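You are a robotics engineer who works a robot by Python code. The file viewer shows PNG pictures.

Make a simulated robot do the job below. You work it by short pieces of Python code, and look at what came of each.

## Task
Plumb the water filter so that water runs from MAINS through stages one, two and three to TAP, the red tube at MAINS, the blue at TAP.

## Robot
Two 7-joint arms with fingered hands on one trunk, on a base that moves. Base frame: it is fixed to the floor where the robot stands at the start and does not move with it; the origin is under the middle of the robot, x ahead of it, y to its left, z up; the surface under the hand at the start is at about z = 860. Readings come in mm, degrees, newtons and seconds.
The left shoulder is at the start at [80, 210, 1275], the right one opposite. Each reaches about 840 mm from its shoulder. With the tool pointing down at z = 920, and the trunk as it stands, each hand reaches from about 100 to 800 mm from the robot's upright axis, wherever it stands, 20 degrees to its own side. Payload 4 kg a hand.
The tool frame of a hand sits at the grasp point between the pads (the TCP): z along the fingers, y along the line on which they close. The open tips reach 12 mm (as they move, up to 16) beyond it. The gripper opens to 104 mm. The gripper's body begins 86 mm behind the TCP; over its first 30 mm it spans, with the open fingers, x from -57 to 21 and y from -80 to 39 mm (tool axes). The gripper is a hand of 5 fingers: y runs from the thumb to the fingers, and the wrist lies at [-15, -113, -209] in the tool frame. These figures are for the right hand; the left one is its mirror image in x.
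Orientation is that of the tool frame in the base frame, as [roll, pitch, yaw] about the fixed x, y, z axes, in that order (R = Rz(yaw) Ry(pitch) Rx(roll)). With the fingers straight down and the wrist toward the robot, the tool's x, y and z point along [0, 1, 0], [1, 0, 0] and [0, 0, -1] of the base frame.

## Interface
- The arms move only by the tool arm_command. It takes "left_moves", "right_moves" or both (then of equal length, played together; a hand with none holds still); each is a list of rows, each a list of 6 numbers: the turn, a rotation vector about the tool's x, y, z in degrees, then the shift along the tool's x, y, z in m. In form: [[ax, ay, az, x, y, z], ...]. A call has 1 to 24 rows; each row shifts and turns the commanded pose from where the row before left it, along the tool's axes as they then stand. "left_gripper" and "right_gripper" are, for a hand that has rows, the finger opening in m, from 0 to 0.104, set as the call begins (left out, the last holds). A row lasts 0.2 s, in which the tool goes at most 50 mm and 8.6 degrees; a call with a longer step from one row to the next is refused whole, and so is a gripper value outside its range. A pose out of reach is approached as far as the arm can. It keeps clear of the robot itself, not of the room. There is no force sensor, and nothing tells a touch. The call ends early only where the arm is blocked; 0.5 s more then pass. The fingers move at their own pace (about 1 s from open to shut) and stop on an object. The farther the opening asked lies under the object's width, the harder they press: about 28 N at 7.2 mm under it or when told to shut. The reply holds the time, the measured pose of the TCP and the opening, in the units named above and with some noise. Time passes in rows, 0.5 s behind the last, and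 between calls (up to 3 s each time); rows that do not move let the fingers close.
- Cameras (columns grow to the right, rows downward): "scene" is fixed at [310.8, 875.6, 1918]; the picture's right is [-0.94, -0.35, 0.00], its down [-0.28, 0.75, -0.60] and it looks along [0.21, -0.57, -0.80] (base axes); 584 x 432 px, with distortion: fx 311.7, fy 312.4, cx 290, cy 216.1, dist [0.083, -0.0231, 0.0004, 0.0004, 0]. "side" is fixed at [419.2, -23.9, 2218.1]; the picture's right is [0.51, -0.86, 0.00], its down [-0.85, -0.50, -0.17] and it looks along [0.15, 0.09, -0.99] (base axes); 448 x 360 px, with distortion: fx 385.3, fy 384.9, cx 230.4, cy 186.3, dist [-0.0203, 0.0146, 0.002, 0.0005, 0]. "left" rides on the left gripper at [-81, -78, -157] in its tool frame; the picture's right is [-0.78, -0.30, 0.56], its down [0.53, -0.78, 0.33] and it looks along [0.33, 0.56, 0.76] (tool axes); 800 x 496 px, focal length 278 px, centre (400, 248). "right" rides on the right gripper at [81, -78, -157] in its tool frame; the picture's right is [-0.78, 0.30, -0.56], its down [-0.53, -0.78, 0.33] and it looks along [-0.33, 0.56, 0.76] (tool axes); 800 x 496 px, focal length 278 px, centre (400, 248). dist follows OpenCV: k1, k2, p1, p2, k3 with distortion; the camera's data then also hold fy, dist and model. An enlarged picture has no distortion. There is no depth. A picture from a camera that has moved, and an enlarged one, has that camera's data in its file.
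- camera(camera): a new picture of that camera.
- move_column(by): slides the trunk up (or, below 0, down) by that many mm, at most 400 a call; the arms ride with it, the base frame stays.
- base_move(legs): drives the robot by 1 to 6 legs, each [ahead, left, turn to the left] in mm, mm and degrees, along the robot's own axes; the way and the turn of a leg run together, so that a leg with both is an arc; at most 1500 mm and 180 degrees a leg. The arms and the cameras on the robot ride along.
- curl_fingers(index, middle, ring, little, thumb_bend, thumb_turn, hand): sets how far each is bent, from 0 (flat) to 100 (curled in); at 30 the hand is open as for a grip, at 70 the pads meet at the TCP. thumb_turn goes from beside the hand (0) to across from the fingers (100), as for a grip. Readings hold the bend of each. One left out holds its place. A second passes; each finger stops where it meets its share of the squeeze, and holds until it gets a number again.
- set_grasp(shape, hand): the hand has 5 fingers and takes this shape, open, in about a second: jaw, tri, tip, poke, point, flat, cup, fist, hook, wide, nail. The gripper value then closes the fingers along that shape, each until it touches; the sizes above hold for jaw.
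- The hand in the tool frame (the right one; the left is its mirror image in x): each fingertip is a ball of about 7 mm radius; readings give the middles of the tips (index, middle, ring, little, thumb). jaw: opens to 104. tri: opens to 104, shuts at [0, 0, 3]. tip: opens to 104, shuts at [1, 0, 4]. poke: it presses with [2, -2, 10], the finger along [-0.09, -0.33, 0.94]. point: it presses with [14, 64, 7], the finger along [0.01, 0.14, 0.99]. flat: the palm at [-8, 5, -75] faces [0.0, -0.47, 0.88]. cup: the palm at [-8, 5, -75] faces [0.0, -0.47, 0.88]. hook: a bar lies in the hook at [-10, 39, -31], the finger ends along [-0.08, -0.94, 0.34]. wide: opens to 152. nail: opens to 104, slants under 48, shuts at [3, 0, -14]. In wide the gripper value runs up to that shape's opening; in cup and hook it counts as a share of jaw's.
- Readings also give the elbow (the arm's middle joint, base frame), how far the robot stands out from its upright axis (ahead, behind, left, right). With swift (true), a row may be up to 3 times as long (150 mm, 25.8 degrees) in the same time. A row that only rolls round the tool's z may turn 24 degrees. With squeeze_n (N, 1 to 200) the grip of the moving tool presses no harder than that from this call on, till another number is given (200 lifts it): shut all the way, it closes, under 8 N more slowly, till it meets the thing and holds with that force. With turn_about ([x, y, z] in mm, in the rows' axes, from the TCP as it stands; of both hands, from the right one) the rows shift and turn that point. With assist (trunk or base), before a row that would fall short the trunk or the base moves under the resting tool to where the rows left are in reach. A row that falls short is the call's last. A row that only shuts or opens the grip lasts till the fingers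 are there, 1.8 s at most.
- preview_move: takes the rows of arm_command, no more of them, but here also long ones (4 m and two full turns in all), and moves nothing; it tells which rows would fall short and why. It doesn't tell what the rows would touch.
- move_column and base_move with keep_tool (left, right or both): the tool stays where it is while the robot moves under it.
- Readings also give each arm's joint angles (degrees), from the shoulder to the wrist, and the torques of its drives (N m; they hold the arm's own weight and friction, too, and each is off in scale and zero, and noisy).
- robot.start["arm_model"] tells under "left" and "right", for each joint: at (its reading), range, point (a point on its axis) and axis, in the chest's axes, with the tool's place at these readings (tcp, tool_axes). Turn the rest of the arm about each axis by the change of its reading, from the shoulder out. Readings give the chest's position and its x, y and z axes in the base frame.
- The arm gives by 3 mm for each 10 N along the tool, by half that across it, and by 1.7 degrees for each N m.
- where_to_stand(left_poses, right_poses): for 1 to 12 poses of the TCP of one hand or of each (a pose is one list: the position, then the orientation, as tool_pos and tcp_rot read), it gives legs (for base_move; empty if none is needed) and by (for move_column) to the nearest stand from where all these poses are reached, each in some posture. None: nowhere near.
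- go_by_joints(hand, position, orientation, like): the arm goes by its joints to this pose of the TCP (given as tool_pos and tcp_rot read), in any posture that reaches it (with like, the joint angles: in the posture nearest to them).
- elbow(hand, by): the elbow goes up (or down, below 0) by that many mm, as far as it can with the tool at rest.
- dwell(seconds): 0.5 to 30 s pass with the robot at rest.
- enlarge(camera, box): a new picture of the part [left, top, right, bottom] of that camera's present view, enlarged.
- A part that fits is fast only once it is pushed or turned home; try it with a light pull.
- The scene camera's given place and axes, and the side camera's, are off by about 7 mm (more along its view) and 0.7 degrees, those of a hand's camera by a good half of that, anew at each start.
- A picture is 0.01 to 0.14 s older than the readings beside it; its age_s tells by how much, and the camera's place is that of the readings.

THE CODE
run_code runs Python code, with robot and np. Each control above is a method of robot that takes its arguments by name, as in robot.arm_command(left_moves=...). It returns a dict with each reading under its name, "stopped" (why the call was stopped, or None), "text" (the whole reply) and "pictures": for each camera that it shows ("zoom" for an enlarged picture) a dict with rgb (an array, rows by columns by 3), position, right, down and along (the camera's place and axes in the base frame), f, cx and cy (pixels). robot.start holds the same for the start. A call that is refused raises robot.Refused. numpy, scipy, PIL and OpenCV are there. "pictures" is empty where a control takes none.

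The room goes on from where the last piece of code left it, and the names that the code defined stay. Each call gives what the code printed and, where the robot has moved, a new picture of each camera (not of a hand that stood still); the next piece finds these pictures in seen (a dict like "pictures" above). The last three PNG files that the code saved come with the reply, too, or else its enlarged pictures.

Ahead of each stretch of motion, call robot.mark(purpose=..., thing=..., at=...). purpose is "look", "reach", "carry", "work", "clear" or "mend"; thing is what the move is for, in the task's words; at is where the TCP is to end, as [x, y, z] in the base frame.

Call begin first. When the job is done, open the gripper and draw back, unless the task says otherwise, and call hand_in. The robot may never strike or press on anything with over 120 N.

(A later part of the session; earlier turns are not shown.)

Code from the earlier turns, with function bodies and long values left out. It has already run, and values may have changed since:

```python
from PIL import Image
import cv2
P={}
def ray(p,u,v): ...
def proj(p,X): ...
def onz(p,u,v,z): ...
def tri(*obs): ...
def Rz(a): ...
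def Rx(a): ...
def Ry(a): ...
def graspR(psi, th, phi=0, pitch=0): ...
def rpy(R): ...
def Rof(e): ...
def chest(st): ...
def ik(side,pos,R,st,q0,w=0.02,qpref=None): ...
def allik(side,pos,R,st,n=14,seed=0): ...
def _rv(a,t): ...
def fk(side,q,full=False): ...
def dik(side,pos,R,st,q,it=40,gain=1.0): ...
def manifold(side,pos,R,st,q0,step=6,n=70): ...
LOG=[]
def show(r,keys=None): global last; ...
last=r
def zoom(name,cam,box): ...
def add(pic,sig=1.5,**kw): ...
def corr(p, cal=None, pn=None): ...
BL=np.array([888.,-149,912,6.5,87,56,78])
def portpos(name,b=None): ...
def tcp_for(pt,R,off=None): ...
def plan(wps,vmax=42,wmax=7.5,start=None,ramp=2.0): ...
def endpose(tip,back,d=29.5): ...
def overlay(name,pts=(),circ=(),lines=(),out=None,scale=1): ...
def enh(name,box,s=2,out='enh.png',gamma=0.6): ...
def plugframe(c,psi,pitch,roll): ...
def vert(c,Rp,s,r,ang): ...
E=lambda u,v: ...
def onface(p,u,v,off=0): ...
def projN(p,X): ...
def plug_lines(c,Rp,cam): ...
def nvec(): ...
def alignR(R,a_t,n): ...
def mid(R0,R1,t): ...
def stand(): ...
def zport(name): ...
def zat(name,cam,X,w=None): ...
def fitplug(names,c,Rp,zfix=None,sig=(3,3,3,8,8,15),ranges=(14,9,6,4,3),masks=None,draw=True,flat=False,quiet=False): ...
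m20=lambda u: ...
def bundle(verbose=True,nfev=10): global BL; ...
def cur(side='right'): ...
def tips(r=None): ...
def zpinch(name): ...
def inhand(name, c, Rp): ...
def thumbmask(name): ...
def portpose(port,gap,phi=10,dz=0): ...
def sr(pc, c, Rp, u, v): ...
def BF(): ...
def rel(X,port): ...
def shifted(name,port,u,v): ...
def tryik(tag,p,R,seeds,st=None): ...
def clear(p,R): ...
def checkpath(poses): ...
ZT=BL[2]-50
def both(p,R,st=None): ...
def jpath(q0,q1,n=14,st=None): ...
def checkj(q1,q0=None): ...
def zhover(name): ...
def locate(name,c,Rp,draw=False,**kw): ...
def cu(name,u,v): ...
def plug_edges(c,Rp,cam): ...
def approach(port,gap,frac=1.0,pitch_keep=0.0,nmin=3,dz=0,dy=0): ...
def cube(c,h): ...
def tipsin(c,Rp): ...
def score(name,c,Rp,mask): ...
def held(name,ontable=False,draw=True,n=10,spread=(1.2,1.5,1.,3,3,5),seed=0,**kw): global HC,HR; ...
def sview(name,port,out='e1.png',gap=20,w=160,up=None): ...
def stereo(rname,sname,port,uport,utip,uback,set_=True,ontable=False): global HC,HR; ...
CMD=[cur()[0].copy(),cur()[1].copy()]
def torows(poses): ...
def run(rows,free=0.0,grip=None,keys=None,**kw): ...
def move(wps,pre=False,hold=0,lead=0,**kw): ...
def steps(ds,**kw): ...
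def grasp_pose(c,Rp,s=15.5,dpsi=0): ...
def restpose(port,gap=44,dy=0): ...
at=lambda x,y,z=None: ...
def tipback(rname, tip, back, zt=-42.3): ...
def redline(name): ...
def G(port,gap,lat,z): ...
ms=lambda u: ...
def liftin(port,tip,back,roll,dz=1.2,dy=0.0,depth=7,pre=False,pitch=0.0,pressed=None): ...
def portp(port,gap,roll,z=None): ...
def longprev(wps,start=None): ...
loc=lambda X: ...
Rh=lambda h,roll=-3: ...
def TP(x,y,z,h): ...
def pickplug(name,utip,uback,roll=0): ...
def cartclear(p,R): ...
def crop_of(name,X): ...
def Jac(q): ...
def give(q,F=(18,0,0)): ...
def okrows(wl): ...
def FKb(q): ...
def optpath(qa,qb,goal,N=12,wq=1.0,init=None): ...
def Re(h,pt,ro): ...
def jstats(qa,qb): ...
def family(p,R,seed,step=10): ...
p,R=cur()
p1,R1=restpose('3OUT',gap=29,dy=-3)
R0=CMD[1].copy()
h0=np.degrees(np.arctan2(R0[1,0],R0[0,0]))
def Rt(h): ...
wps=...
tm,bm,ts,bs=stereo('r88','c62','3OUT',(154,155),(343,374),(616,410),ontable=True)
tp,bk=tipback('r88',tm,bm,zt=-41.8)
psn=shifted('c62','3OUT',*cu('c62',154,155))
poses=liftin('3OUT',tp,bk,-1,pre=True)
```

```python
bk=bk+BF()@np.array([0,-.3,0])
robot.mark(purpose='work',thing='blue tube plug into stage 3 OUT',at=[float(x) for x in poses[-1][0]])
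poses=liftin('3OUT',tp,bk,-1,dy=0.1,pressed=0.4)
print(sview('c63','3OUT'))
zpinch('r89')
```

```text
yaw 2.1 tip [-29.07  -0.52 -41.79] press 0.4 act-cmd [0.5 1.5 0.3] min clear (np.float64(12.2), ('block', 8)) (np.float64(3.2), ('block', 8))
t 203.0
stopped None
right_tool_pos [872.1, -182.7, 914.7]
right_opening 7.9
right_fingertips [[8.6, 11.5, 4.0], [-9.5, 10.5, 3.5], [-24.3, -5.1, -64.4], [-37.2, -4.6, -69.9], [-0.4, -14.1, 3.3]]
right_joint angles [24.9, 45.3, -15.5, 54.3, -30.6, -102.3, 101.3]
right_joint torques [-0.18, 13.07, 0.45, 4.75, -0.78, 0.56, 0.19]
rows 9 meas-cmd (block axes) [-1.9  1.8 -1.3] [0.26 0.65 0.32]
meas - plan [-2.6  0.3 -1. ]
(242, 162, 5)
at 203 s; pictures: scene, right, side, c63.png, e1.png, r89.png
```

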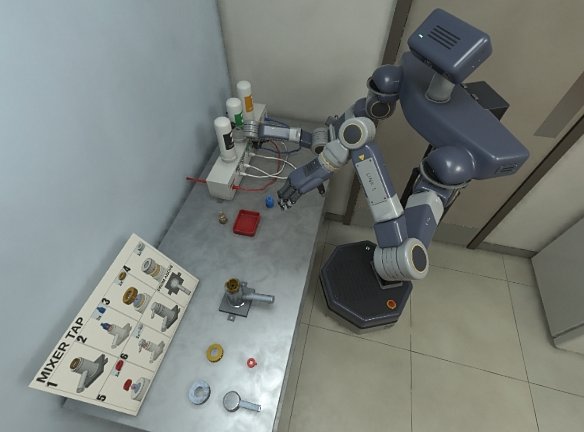

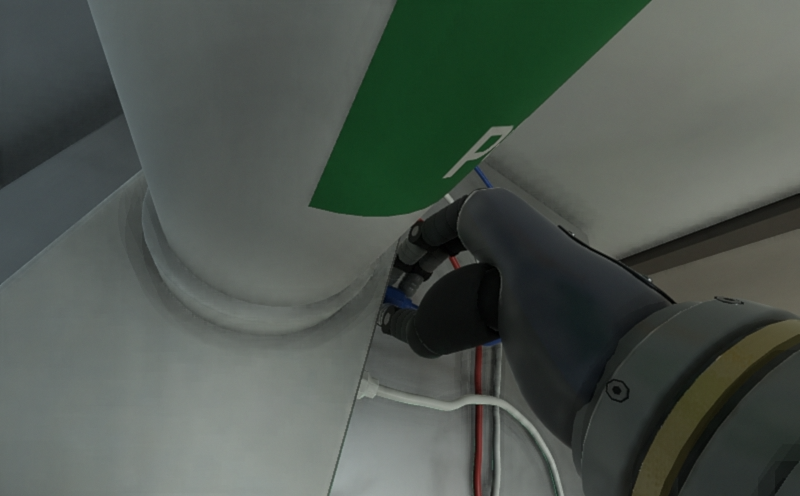

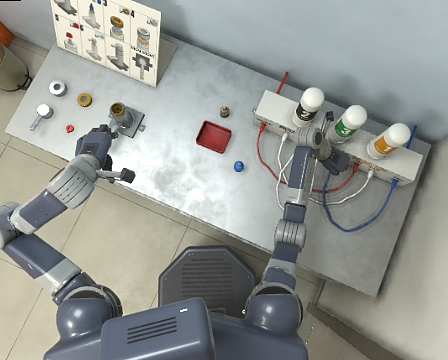

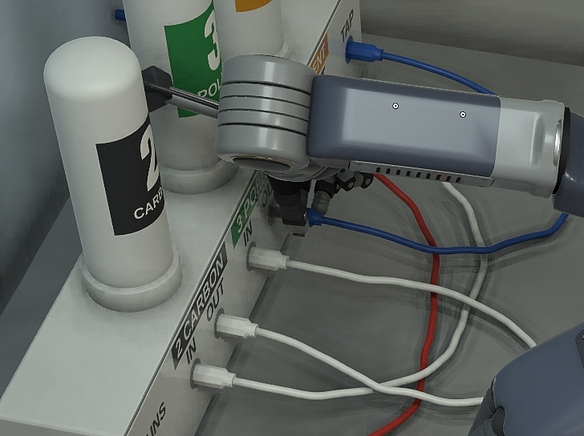

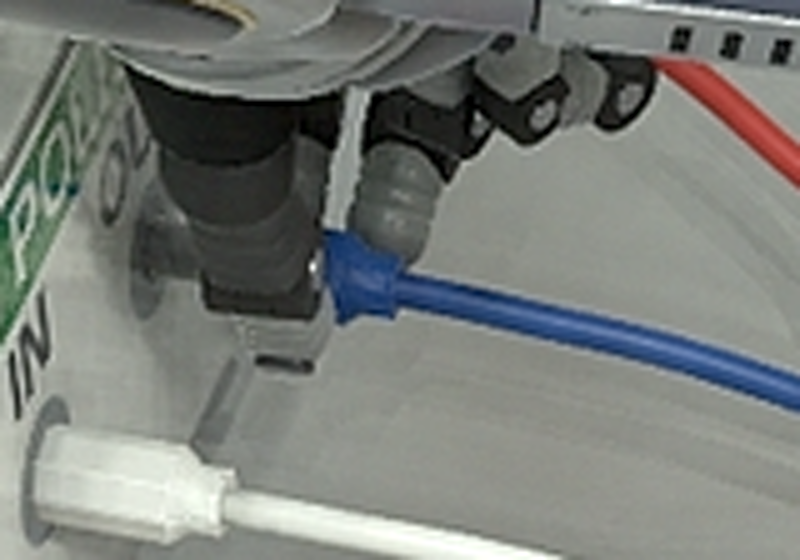

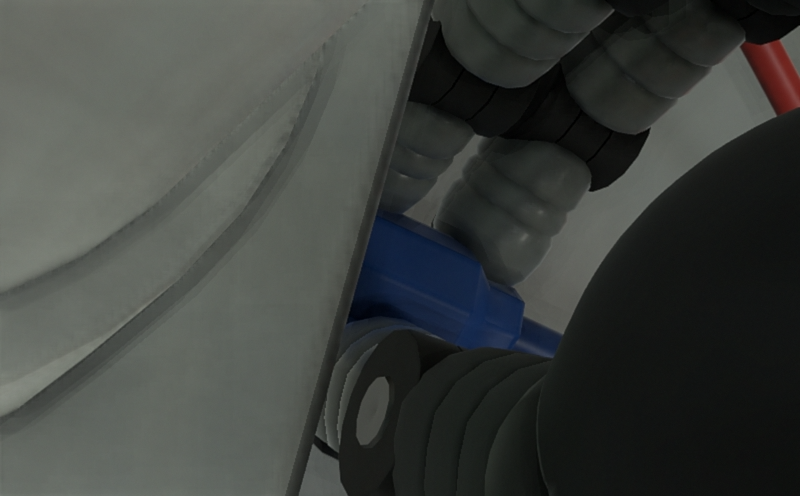

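```python
print(rel(onz(corr(P['c63']),*cu('c63',401,288),BL[2]),'3OUT'))
steps([(1.5,0,-.3),(1.5,0,-.3),(1,0,0),(.5,0,0),(.5,0,0),(6,.3,-.3),(7,.3,-.3),(4.5,.2,0)],grip=0,squeeze_n=28)
print(sview('c64','3OUT'))
```

```text
[-41.91   0.91   0.  ]
t 204.9
stopped None
right_tool_pos [881.2, -182.4, 914.6]
right_opening 5.4
right_fingertips [[8.3, 8.4, 4.2], [-11.8, 11.4, 4.1], [-25.2, -3.7, -65.2], [-37.2, -4.6, -69.9], [-4.2, -11.9, 1.9]]
right_joint angles [23.8, 49.5, -14.9, 46.3, -30.2, -100.6, 103.1]
right_joint torques [-1.98, 19.2, -0.31, 6.73, -0.75, 5.14, 0.83]
rows 8 meas-cmd (block axes) [-15.4   0.2  -0.2] [-0.07  1.47 -0.62]
(242, 162, 5)
at 205 s; pictures: scene, right, left, side, c64.png, e1.png
```

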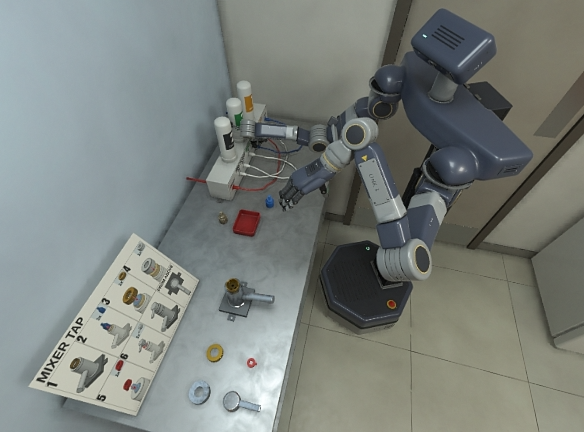

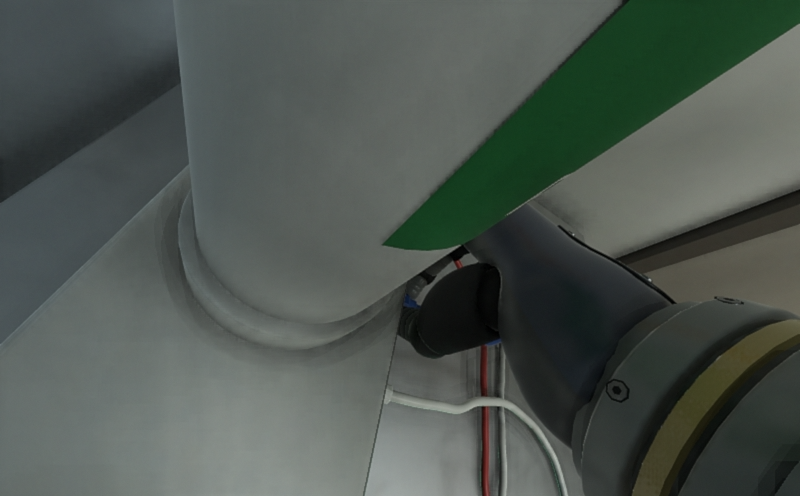

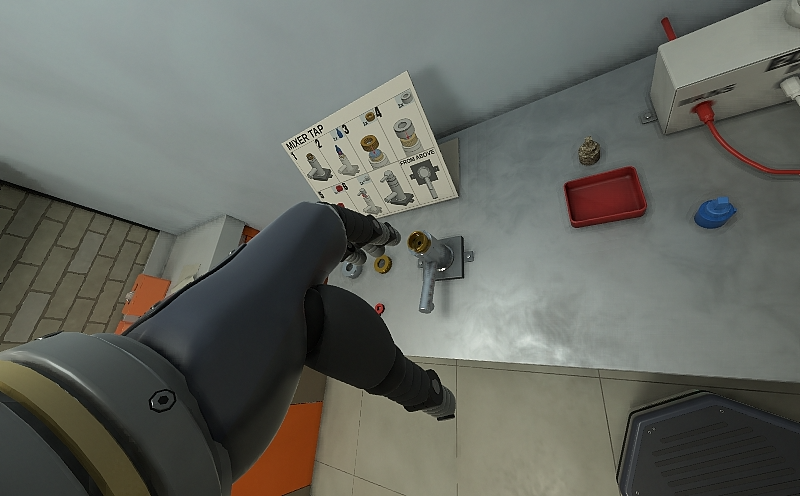

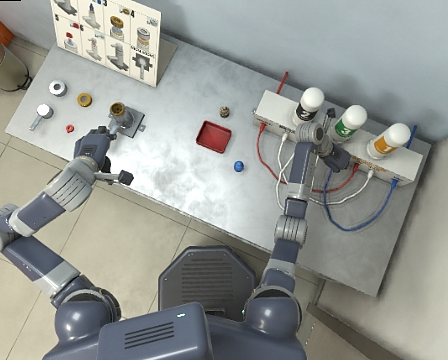

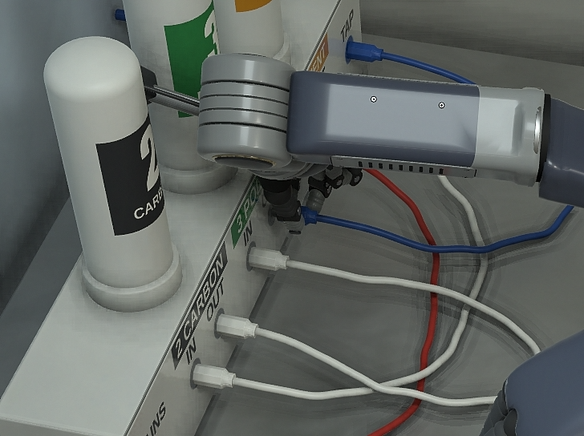

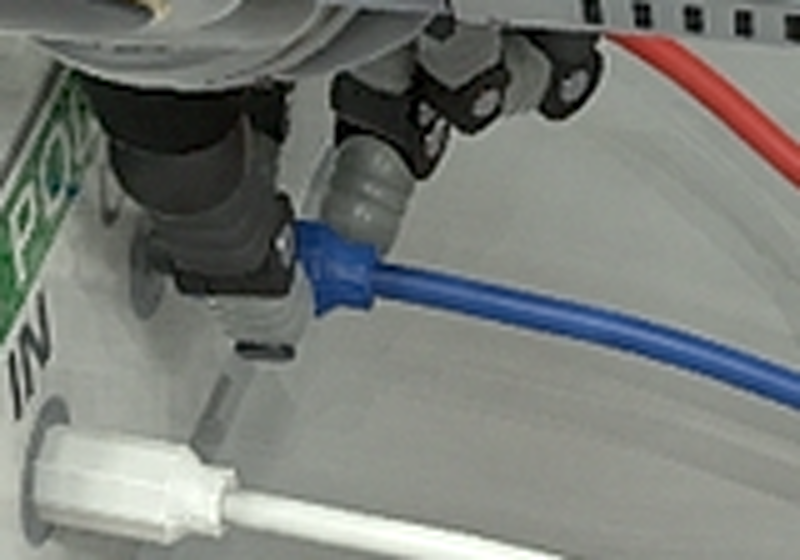

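```python
psn=shifted('c64','3OUT',*cu('c64',154,245))
print(rel(onz(psn,*cu('c64',376,277),BL[2]),'3OUT'), 'seated 3IN for reference',rel(onz(psn,*cu('c64',228,504),BL[2]),'3IN'))
print([np.round(crop_of('c64',portpos('3OUT')-nvec()*g)) for g in (0,30,37.5,60)])
zpinch('r90'); enh('r90',[380,150,620,400],3,'e2.png',0.6)
zat('s23','side',portpos('3OUT')-nvec()*40,w=75)
L={l['t']:l for l in LOG if 'right_joint torques' in l}
J=Jac(last['right_joint angles']); dt=np.array(last['right_joint torques'])-L[200.7]['right_joint torques']
print('wrench',np.linalg.lstsq(J.T,dt,rcond=None)[0].round(2))
for t in (141.2,162.2,181.5,204.9,203.0):
    l=L[t]; R=Rof(l['right_tcp_rot']); print(t,[rel(np.array(l['right_tool_pos'])+R@np.array(l['right_fingertips'][i]),{141.2:'3IN',162.2:'2OUT',181.5:'TAP',204.9:'3OUT',203.0:'3OUT'}[t]).round(1) for i in (0,1,4)])
```

```text
c64 port residual [-0.31  0.05]
[-37.42  -0.85   0.  ] seated 3IN for reference [-30.35   0.89   0.  ]
[array([156., 245.]), array([332., 273.]), array([377., 280.]), array([510., 302.])]
wrench [29.51  1.67  1.17 -0.2   1.74 -1.14]
141.2 [array([ -6.7, -11.1,   0.2]), array([-21.4, -11.1,  -2.4]), array([-15.3,  11.7,   4.2])]
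162.2 [array([-10.8, -11.5,   3.9]), array([-24.8, -10.5,   2.6]), array([-15.6,  12.5,   2.5])]
181.5 [array([ -9.6, -11.8,   0.2]), array([-27.2,  -8.7,   0.2]), array([-16. ,  10.5,   5.7])]
204.9 [array([-11. , -10.8,   1.9]), array([-31.2, -12.2,   0.3]), array([-21.8,  10.5,   1.5])]
203.0 [array([-19.8, -13. ,   2.5]), array([-37.8, -10.8,   0.9]), array([-27. ,  13.1,   0.5])]
at 205 s; pictures: r90.png, e2.png, s23.png
```

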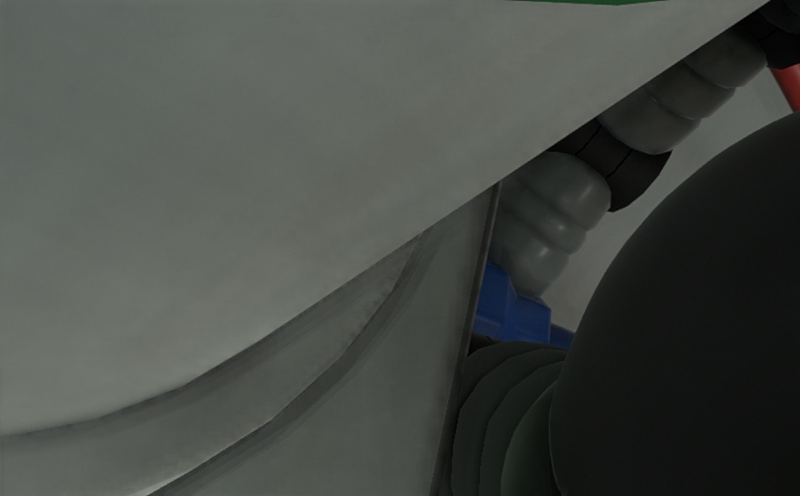

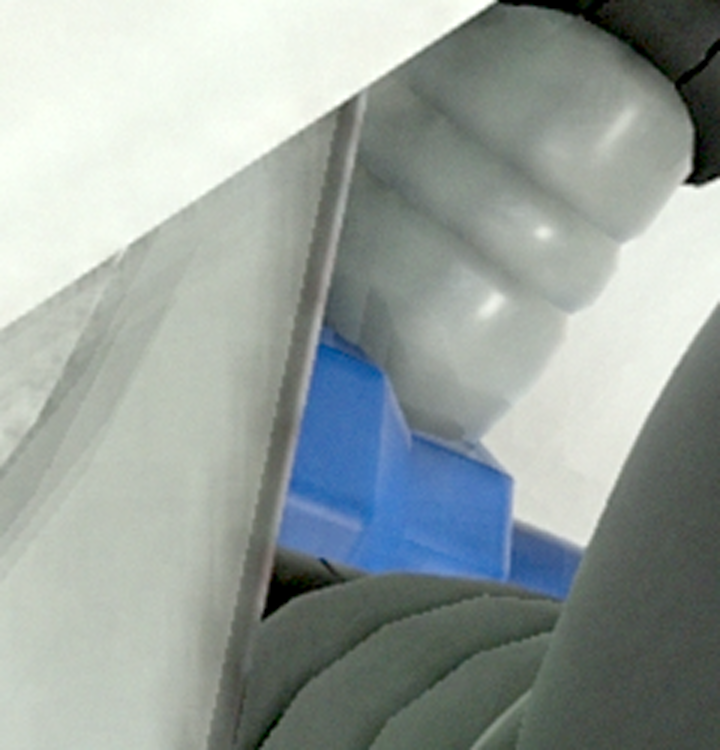

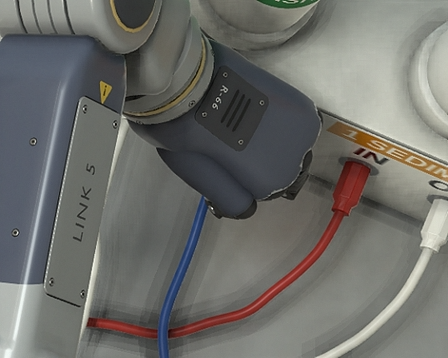

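```python
steps([(0,1.2,-.3),(0,1.2,-.3),(0.5,.3,0),(0,0,0)])
print(sview('c65','3OUT'))
```

```text
t 205.8
stopped None
right_tool_pos [881.4, -181.9, 914.4]
right_opening 5.4
right_fingertips [[9.9, 9.9, 3.7], [-12.3, 10.7, 5.1], [-25.2, -3.7, -65.2], [-37.2, -4.6, -69.9], [-6.7, -12.5, 2.2]]
right_joint angles [23.6, 49.6, -14.9, 46.0, -30.4, -100.7, 103.4]
right_joint torques [-3.46, 18.35, -0.66, 7.17, -0.06, 5.37, 0.77]
rows 4 meas-cmd (block axes) [-15.6  -2.    0.2] [-0.27  1.39 -0.95]
(242, 162, 5)
at 206 s; pictures: scene, side, c65.png, e1.png
```

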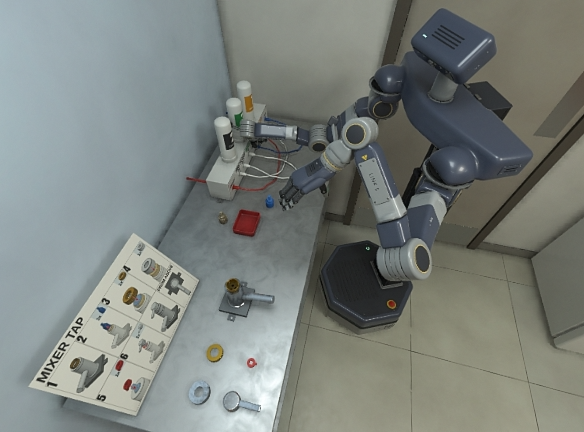

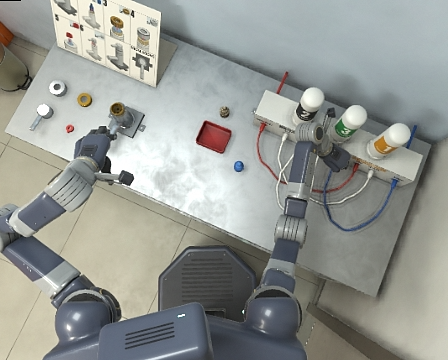

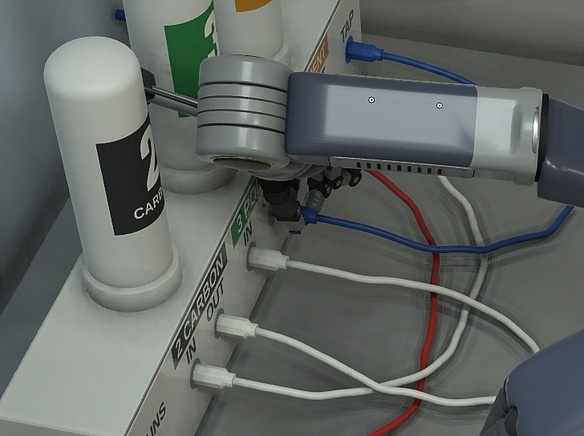

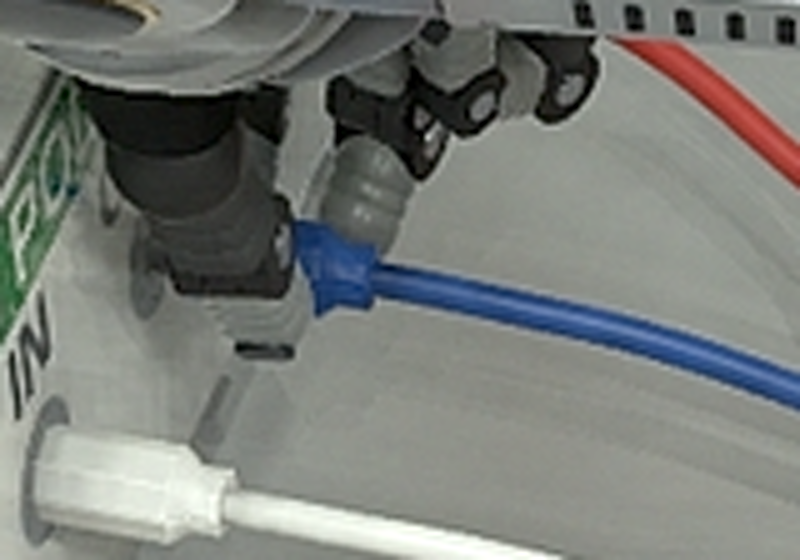

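```python
J=Jac(last['right_joint angles']); dt=np.array(last['right_joint torques'])-L[200.7]['right_joint torques']
print('wrench',np.linalg.lstsq(J.T,dt,rcond=None)[0].round(2))
print([rel(t,'3OUT') for t in np.array(tips())[[0,1,4]]])
zoom('r91','right',[345,270,545,430])
def neck(port,g,r=5.4):
    X=portpos(port)-nvec()*g; return [X+r*(np.cos(a)*BF()[:,1]+np.sin(a)*np.array([0,0,1.])) for a in np.linspace(0,2*np.pi,25)]
ln=[neck('3IN',30.05),neck('3OUT',37.4),[portpos('3OUT')-nvec()*g for g in (37.4,90)],[portpos('3IN')-nvec()*g for g in (30,60)]]
im=P['r91']['rgb']; P['r91b']=dict(P['r91']); P['r91b']['rgb']=(np.clip(im/140.,0,1)**.7*255).astype(np.uint8)
overlay('r91b',lines=ln,scale=2,out='o1.png'); im=Image.open('o1.png').crop((200,50,1000,1200)); im.save('o1.png')
zat('s24','side',portpos('3OUT')-nvec()*50-BF()[:,1]*30,w=75)
overlay('s24',lines=[[portpos(k)-nvec()*g for g in (0,30,100)] for k in ('3OUT','1IN','1OUT')]+[neck('1IN',30),neck('1OUT',30)],scale=2,out='o2.png')
```

```text
wrench [25.2   3.77  0.66 -0.03  0.8  -0.43]
[array([ -9.39, -12.  ,   2.52]), array([-31.35, -11.02,  -1.02]), array([-23.9 ,  11.78,   0.65])]
at 206 s; pictures: o1.png, s24.png, o2.png
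```

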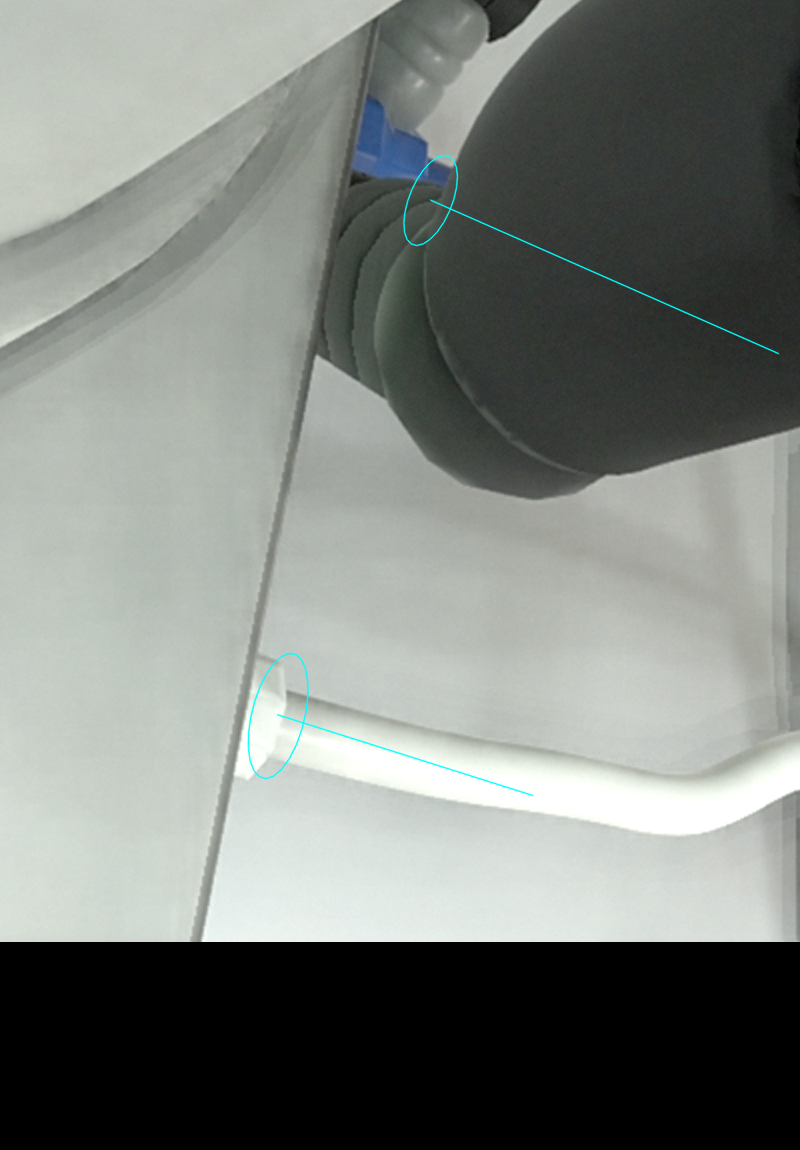

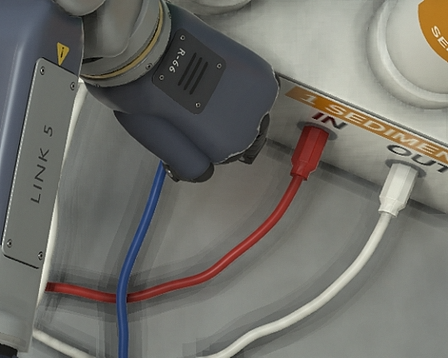

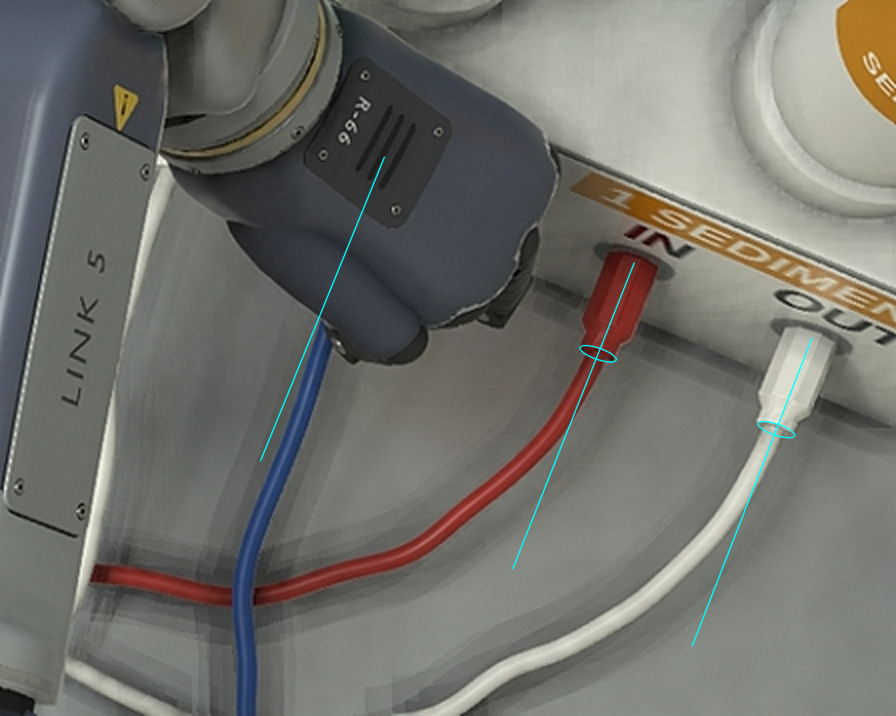

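```python
robot.mark(purpose='mend',thing='blue tube plug canted in stage 3 OUT',at=[float(x) for x in cur()[0]+nvec()*6])
steps([(-3,1.0,0),(-1,1.0,0),(0,0,0),(2,0,0),(2,-.5,0)])
print(sview('c66','3OUT'))
```

```text
t 207.1
stopped None
right_tool_pos [882.4, -181.2, 914.6]
right_opening 5.5
right_fingertips [[9.9, 9.9, 3.7], [-11.9, 11.6, 5.0], [-25.2, -3.7, -65.2], [-37.2, -4.6, -69.9], [-4.4, -11.0, 1.5]]
right_joint angles [23.3, 50.0, -14.8, 45.4, -30.4, -100.6, 103.7]
right_joint torques [-3.71, 17.95, -0.42, 6.51, 0.3, 5.03, 0.66]
rows 5 meas-cmd (block axes) [-14.5  -2.9   0.4] [-0.38  1.29 -0.96]
(242, 162, 5)
at 207 s; pictures: scene, side, c66.png, e1.png
```

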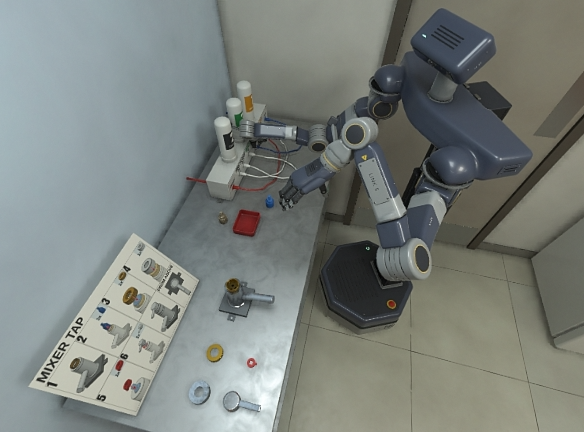

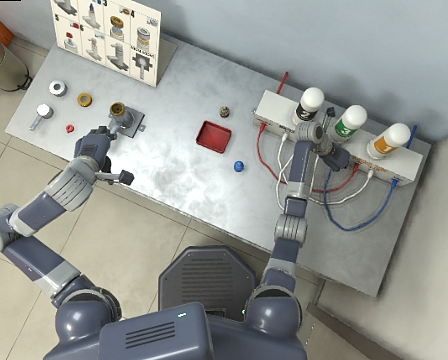

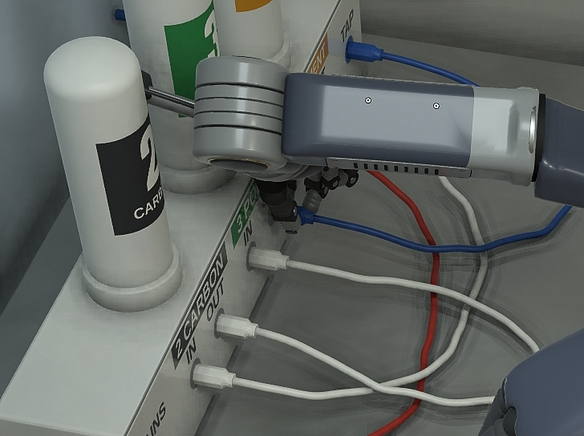

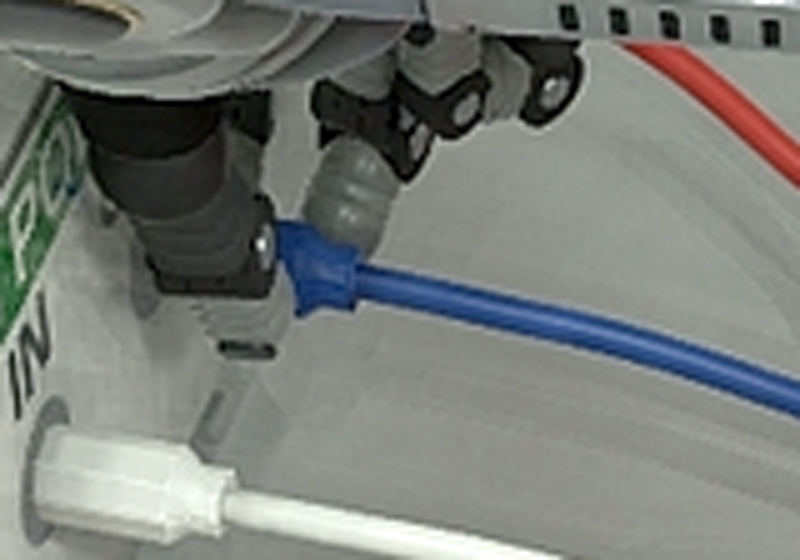

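```python
print(rel(onz(psn,*cu('c66',358,279),BL[2]),'3OUT'))
steps([(1,-1.0,0),(1.5,-0.9,0),(1.5,0,0),(0,0,0)])
print(sview('c67','3OUT'))
J=Jac(last['right_joint angles']); dt=np.array(last['right_joint torques'])-L[200.7]['right_joint torques']
print('wrench',np.linalg.lstsq(J.T,dt,rcond=None)[0].round(2))
print([rel(t,'3OUT') for t in np.array(tips())[[0,1,4]]])
```

```text
[-34.72   0.3   -0.  ]
t 208.0
stopped None
right_tool_pos [887.1, -180.0, 914.3]
right_opening 5.6
right_fingertips [[7.6, 9.7, 3.7], [-12.0, 10.5, 4.9], [-25.2, -3.7, -65.2], [-37.2, -4.6, -69.9], [-5.2, -12.6, 2.2]]
right_joint angles [23.3, 50.7, -14.7, 44.2, -30.3, -100.0, 104.0]
right_joint torques [-2.38, 18.58, -0.35, 6.64, -0.38, 5.28, 0.63]
rows 4 meas-cmd (block axes) [-13.7  -0.4   0.1] [-0.29  1.19 -1.05]
(242, 162, 5)
wrench [29.26  2.07  0.15 -0.05  1.71 -0.89]
[array([ -5.78, -10.41,   2.2 ]), array([-25.17,  -9.6 ,  -0.94]), array([-16.49,  12.96,   0.67])]
at 208 s; pictures: scene, right, side, c67.png, e1.png
```

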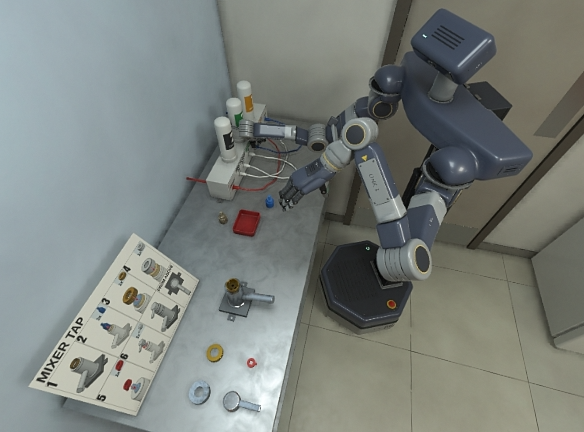

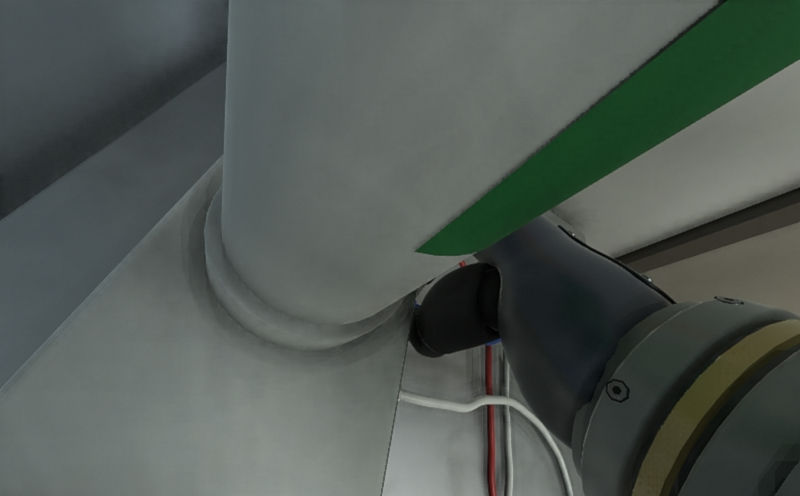

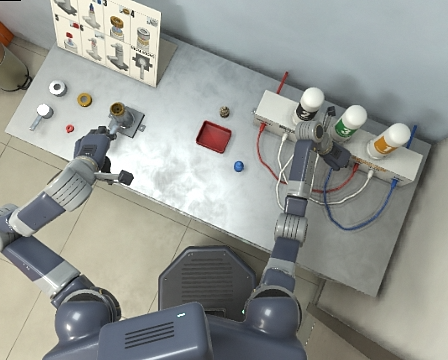

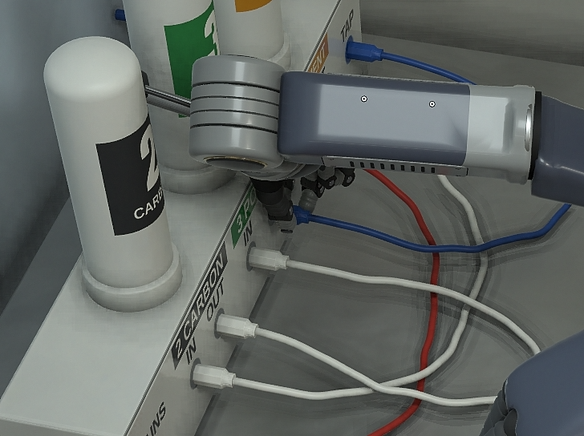

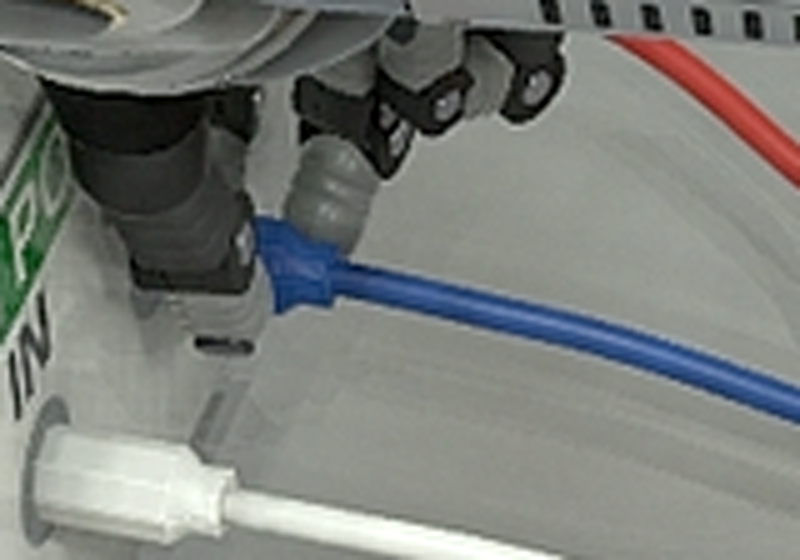

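```python
def rect(name,port,res=(0,0),s=14,g0=-3,g1=50,h=14):
    # rectified side view: along the axis (x) and across (y)
    p=corr(P[name]); X0=portpos(port); d=X0-p['position']; e=np.cross(nvec(),d); e/=np.linalg.norm(e); e*=np.sign(e[2])
    gs=np.arange(g0,g1,1/s); hs=np.arange(h,-h,-1/s); Gs,Hs=np.meshgrid(gs,hs)
    X=X0-Gs[...,None]*nvec()+Hs[...,None]*e; uv=projN(p,X.reshape(-1,3)).reshape(*Gs.shape,2)+res
    im=cv2.remap(P[name]['rgb'],uv[...,0].astype(np.float32),uv[...,1].astype(np.float32),cv2.INTER_CUBIC)
    im=(np.clip(im/190.,0,1)**.8*255).astype(np.uint8)
    for g in (0,30): cv2.line(im,(int((g-g0)*s),0),(int((g-g0)*s),90),(0,255,0),1); cv2.line(im,(int((g-g0)*s),2*h*s-90),(int((g-g0)*s),2*h*s),(0,255,0),1)
    cv2.putText(im,port,(600,30),0,1,(255,255,0),2); return im
Image.fromarray(np.vstack([rect('c67','3OUT'),rect('c67','TAP'),rect('c67','3IN')])).save('e2.png')
```

```text
at 208 s; pictures: e2.png
```

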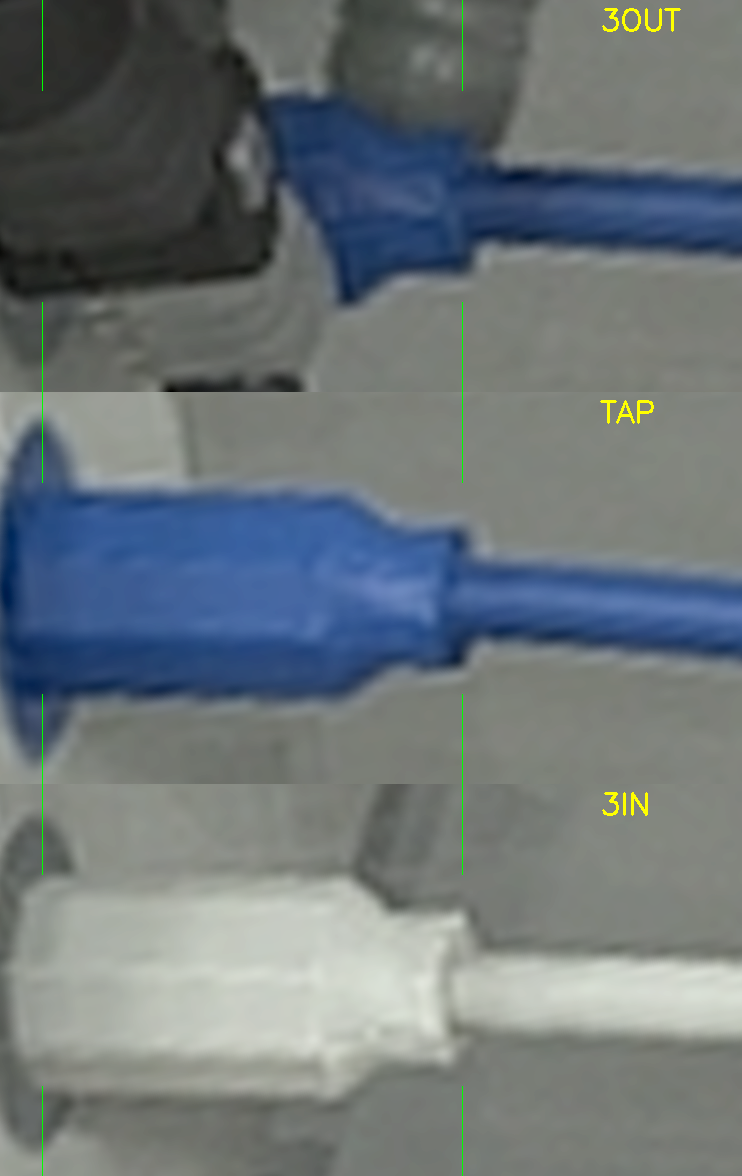

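```python
ims=[rect('c67','3OUT',h=10),rect('c60','TAP',h=10),rect('c49','3IN',h=10),rect('c55','2OUT',h=10),rect('c67','2OUT',h=10)]
Image.fromarray(np.vstack(ims)).save('e2.png')
print(proj(corr(P['c62']),portpos('3OUT')),cu('c62',154,155))
```

```text
[248.59 210.58] (248.4, 210.6)
at 208 s; pictures: e2.png
```

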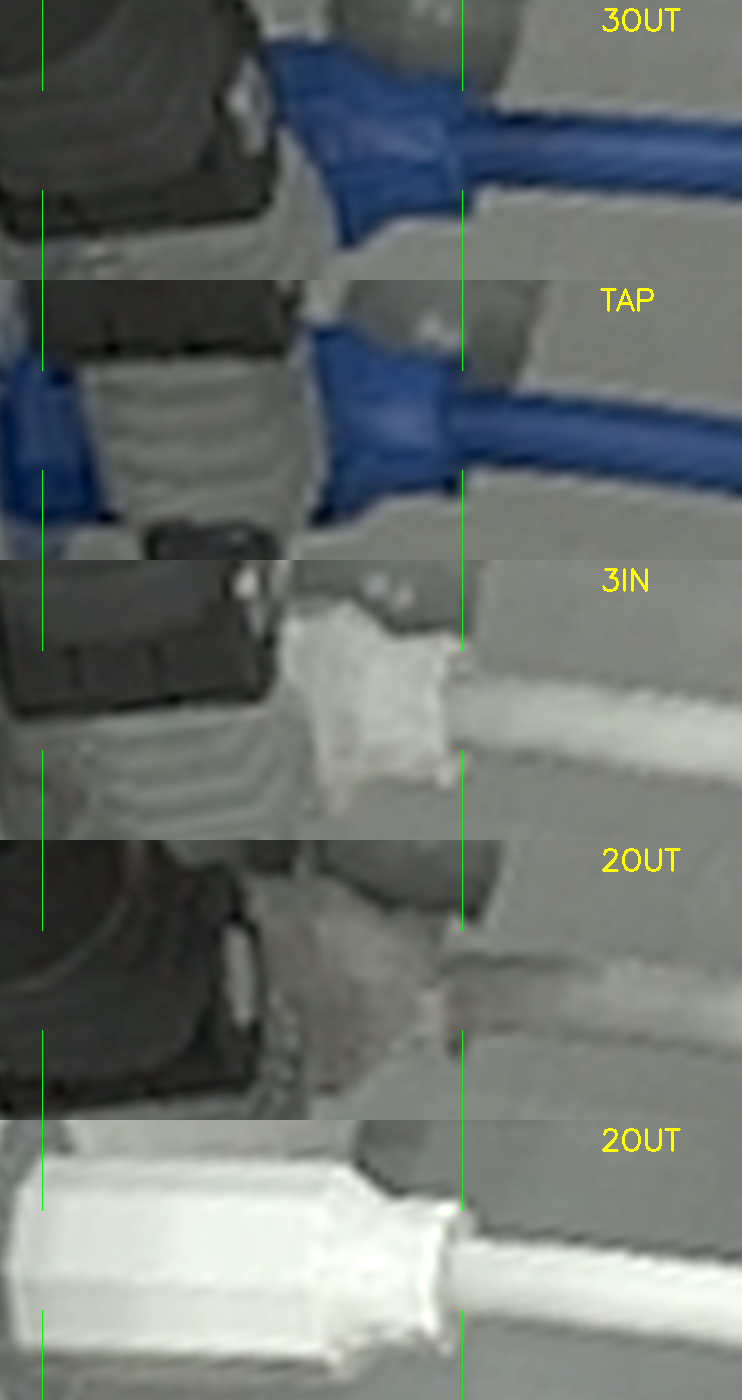

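```python
l=L[203.0]; print('start',rel(np.array(l['right_tool_pos']),'3OUT'),'now',rel(cur()[0],'3OUT'),'cmd',rel(CMD[0],'3OUT'))
robot.mark(purpose='mend',thing='blue tube plug in stage 3 OUT, last millimetre',at=[float(x) for x in cur()[0]-nvec()*2])
steps([(-8,-1.2,.3),(-7,-1.0,.2)])
print(rel(cur()[0],'3OUT'),'cmd',rel(CMD[0],'3OUT'))
steps([(0,0,0),(-2,0,0),(-2.5,0,0)],grip=22)
print(rel(cur()[0],'3OUT'),'cmd',rel(CMD[0],'3OUT'),[rel(t,'3OUT') for t in np.array(tips())[[0,1,4]]])
print(sview('c68','3OUT'))
Image.fromarray(np.vstack([rect('c68','3OUT',h=10),rect('c68','TAP',h=10)])).save('e2.png')
```

```text
start [-27.96  -0.7    4.75] now [-12.74   0.19   4.35] cmd [0.97 0.61 4.22]
t 208.7
stopped None
right_tool_pos [885.1, -180.6, 915.5]
right_opening 5.1
right_fingertips [[8.5, 9.7, 4.4], [-11.3, 11.1, 4.1], [-25.2, -3.7, -65.2], [-37.2, -4.6, -69.9], [-3.4, -12.1, 2.9]]
right_joint angles [23.9, 48.0, -14.9, 49.4, -30.8, -100.8, 102.9]
right_joint torques [-0.76, 11.73, 0.12, 4.29, 0.03, 1.12, 0.09]
rows 2 meas-cmd (block axes) [-0.8  1.4  0.8] [-0.26  0.28 -0.04]
[-14.8   -0.16   5.55] cmd [-14.03  -1.59   4.72]
t 210.8
stopped None
right_tool_pos [881.8, -180.5, 913.1]
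right_opening 22.1
right_fingertips [[7.7, 18.4, 4.1], [-8.9, 18.6, 4.4], [-25.0, -6.9, -56.2], [-36.5, -8.1, -62.2], [-0.1, -18.9, 2.6]]
right_joint angles [24.2, 46.6, -15.2, 51.7, -30.9, -101.0, 102.3]
right_joint torques [0.1, 11.5, 0.49, 4.44, -0.76, -0.15, 0.07]
rows 3 meas-cmd (block axes) [ 0.5  1.9 -1.6] [-0.06  0.27  0.19]
[-18.06   0.33   3.15] cmd [-18.53  -1.59   4.72] [array([-11.35, -18.81,   1.3 ]), array([-27.78, -17.93,  -0.94]), array([-16.45,  18.93,  -0.78])]
(242, 162, 5)
at 211 s; pictures: scene, right, left, side, c68.png, e1.png, e2.png
```

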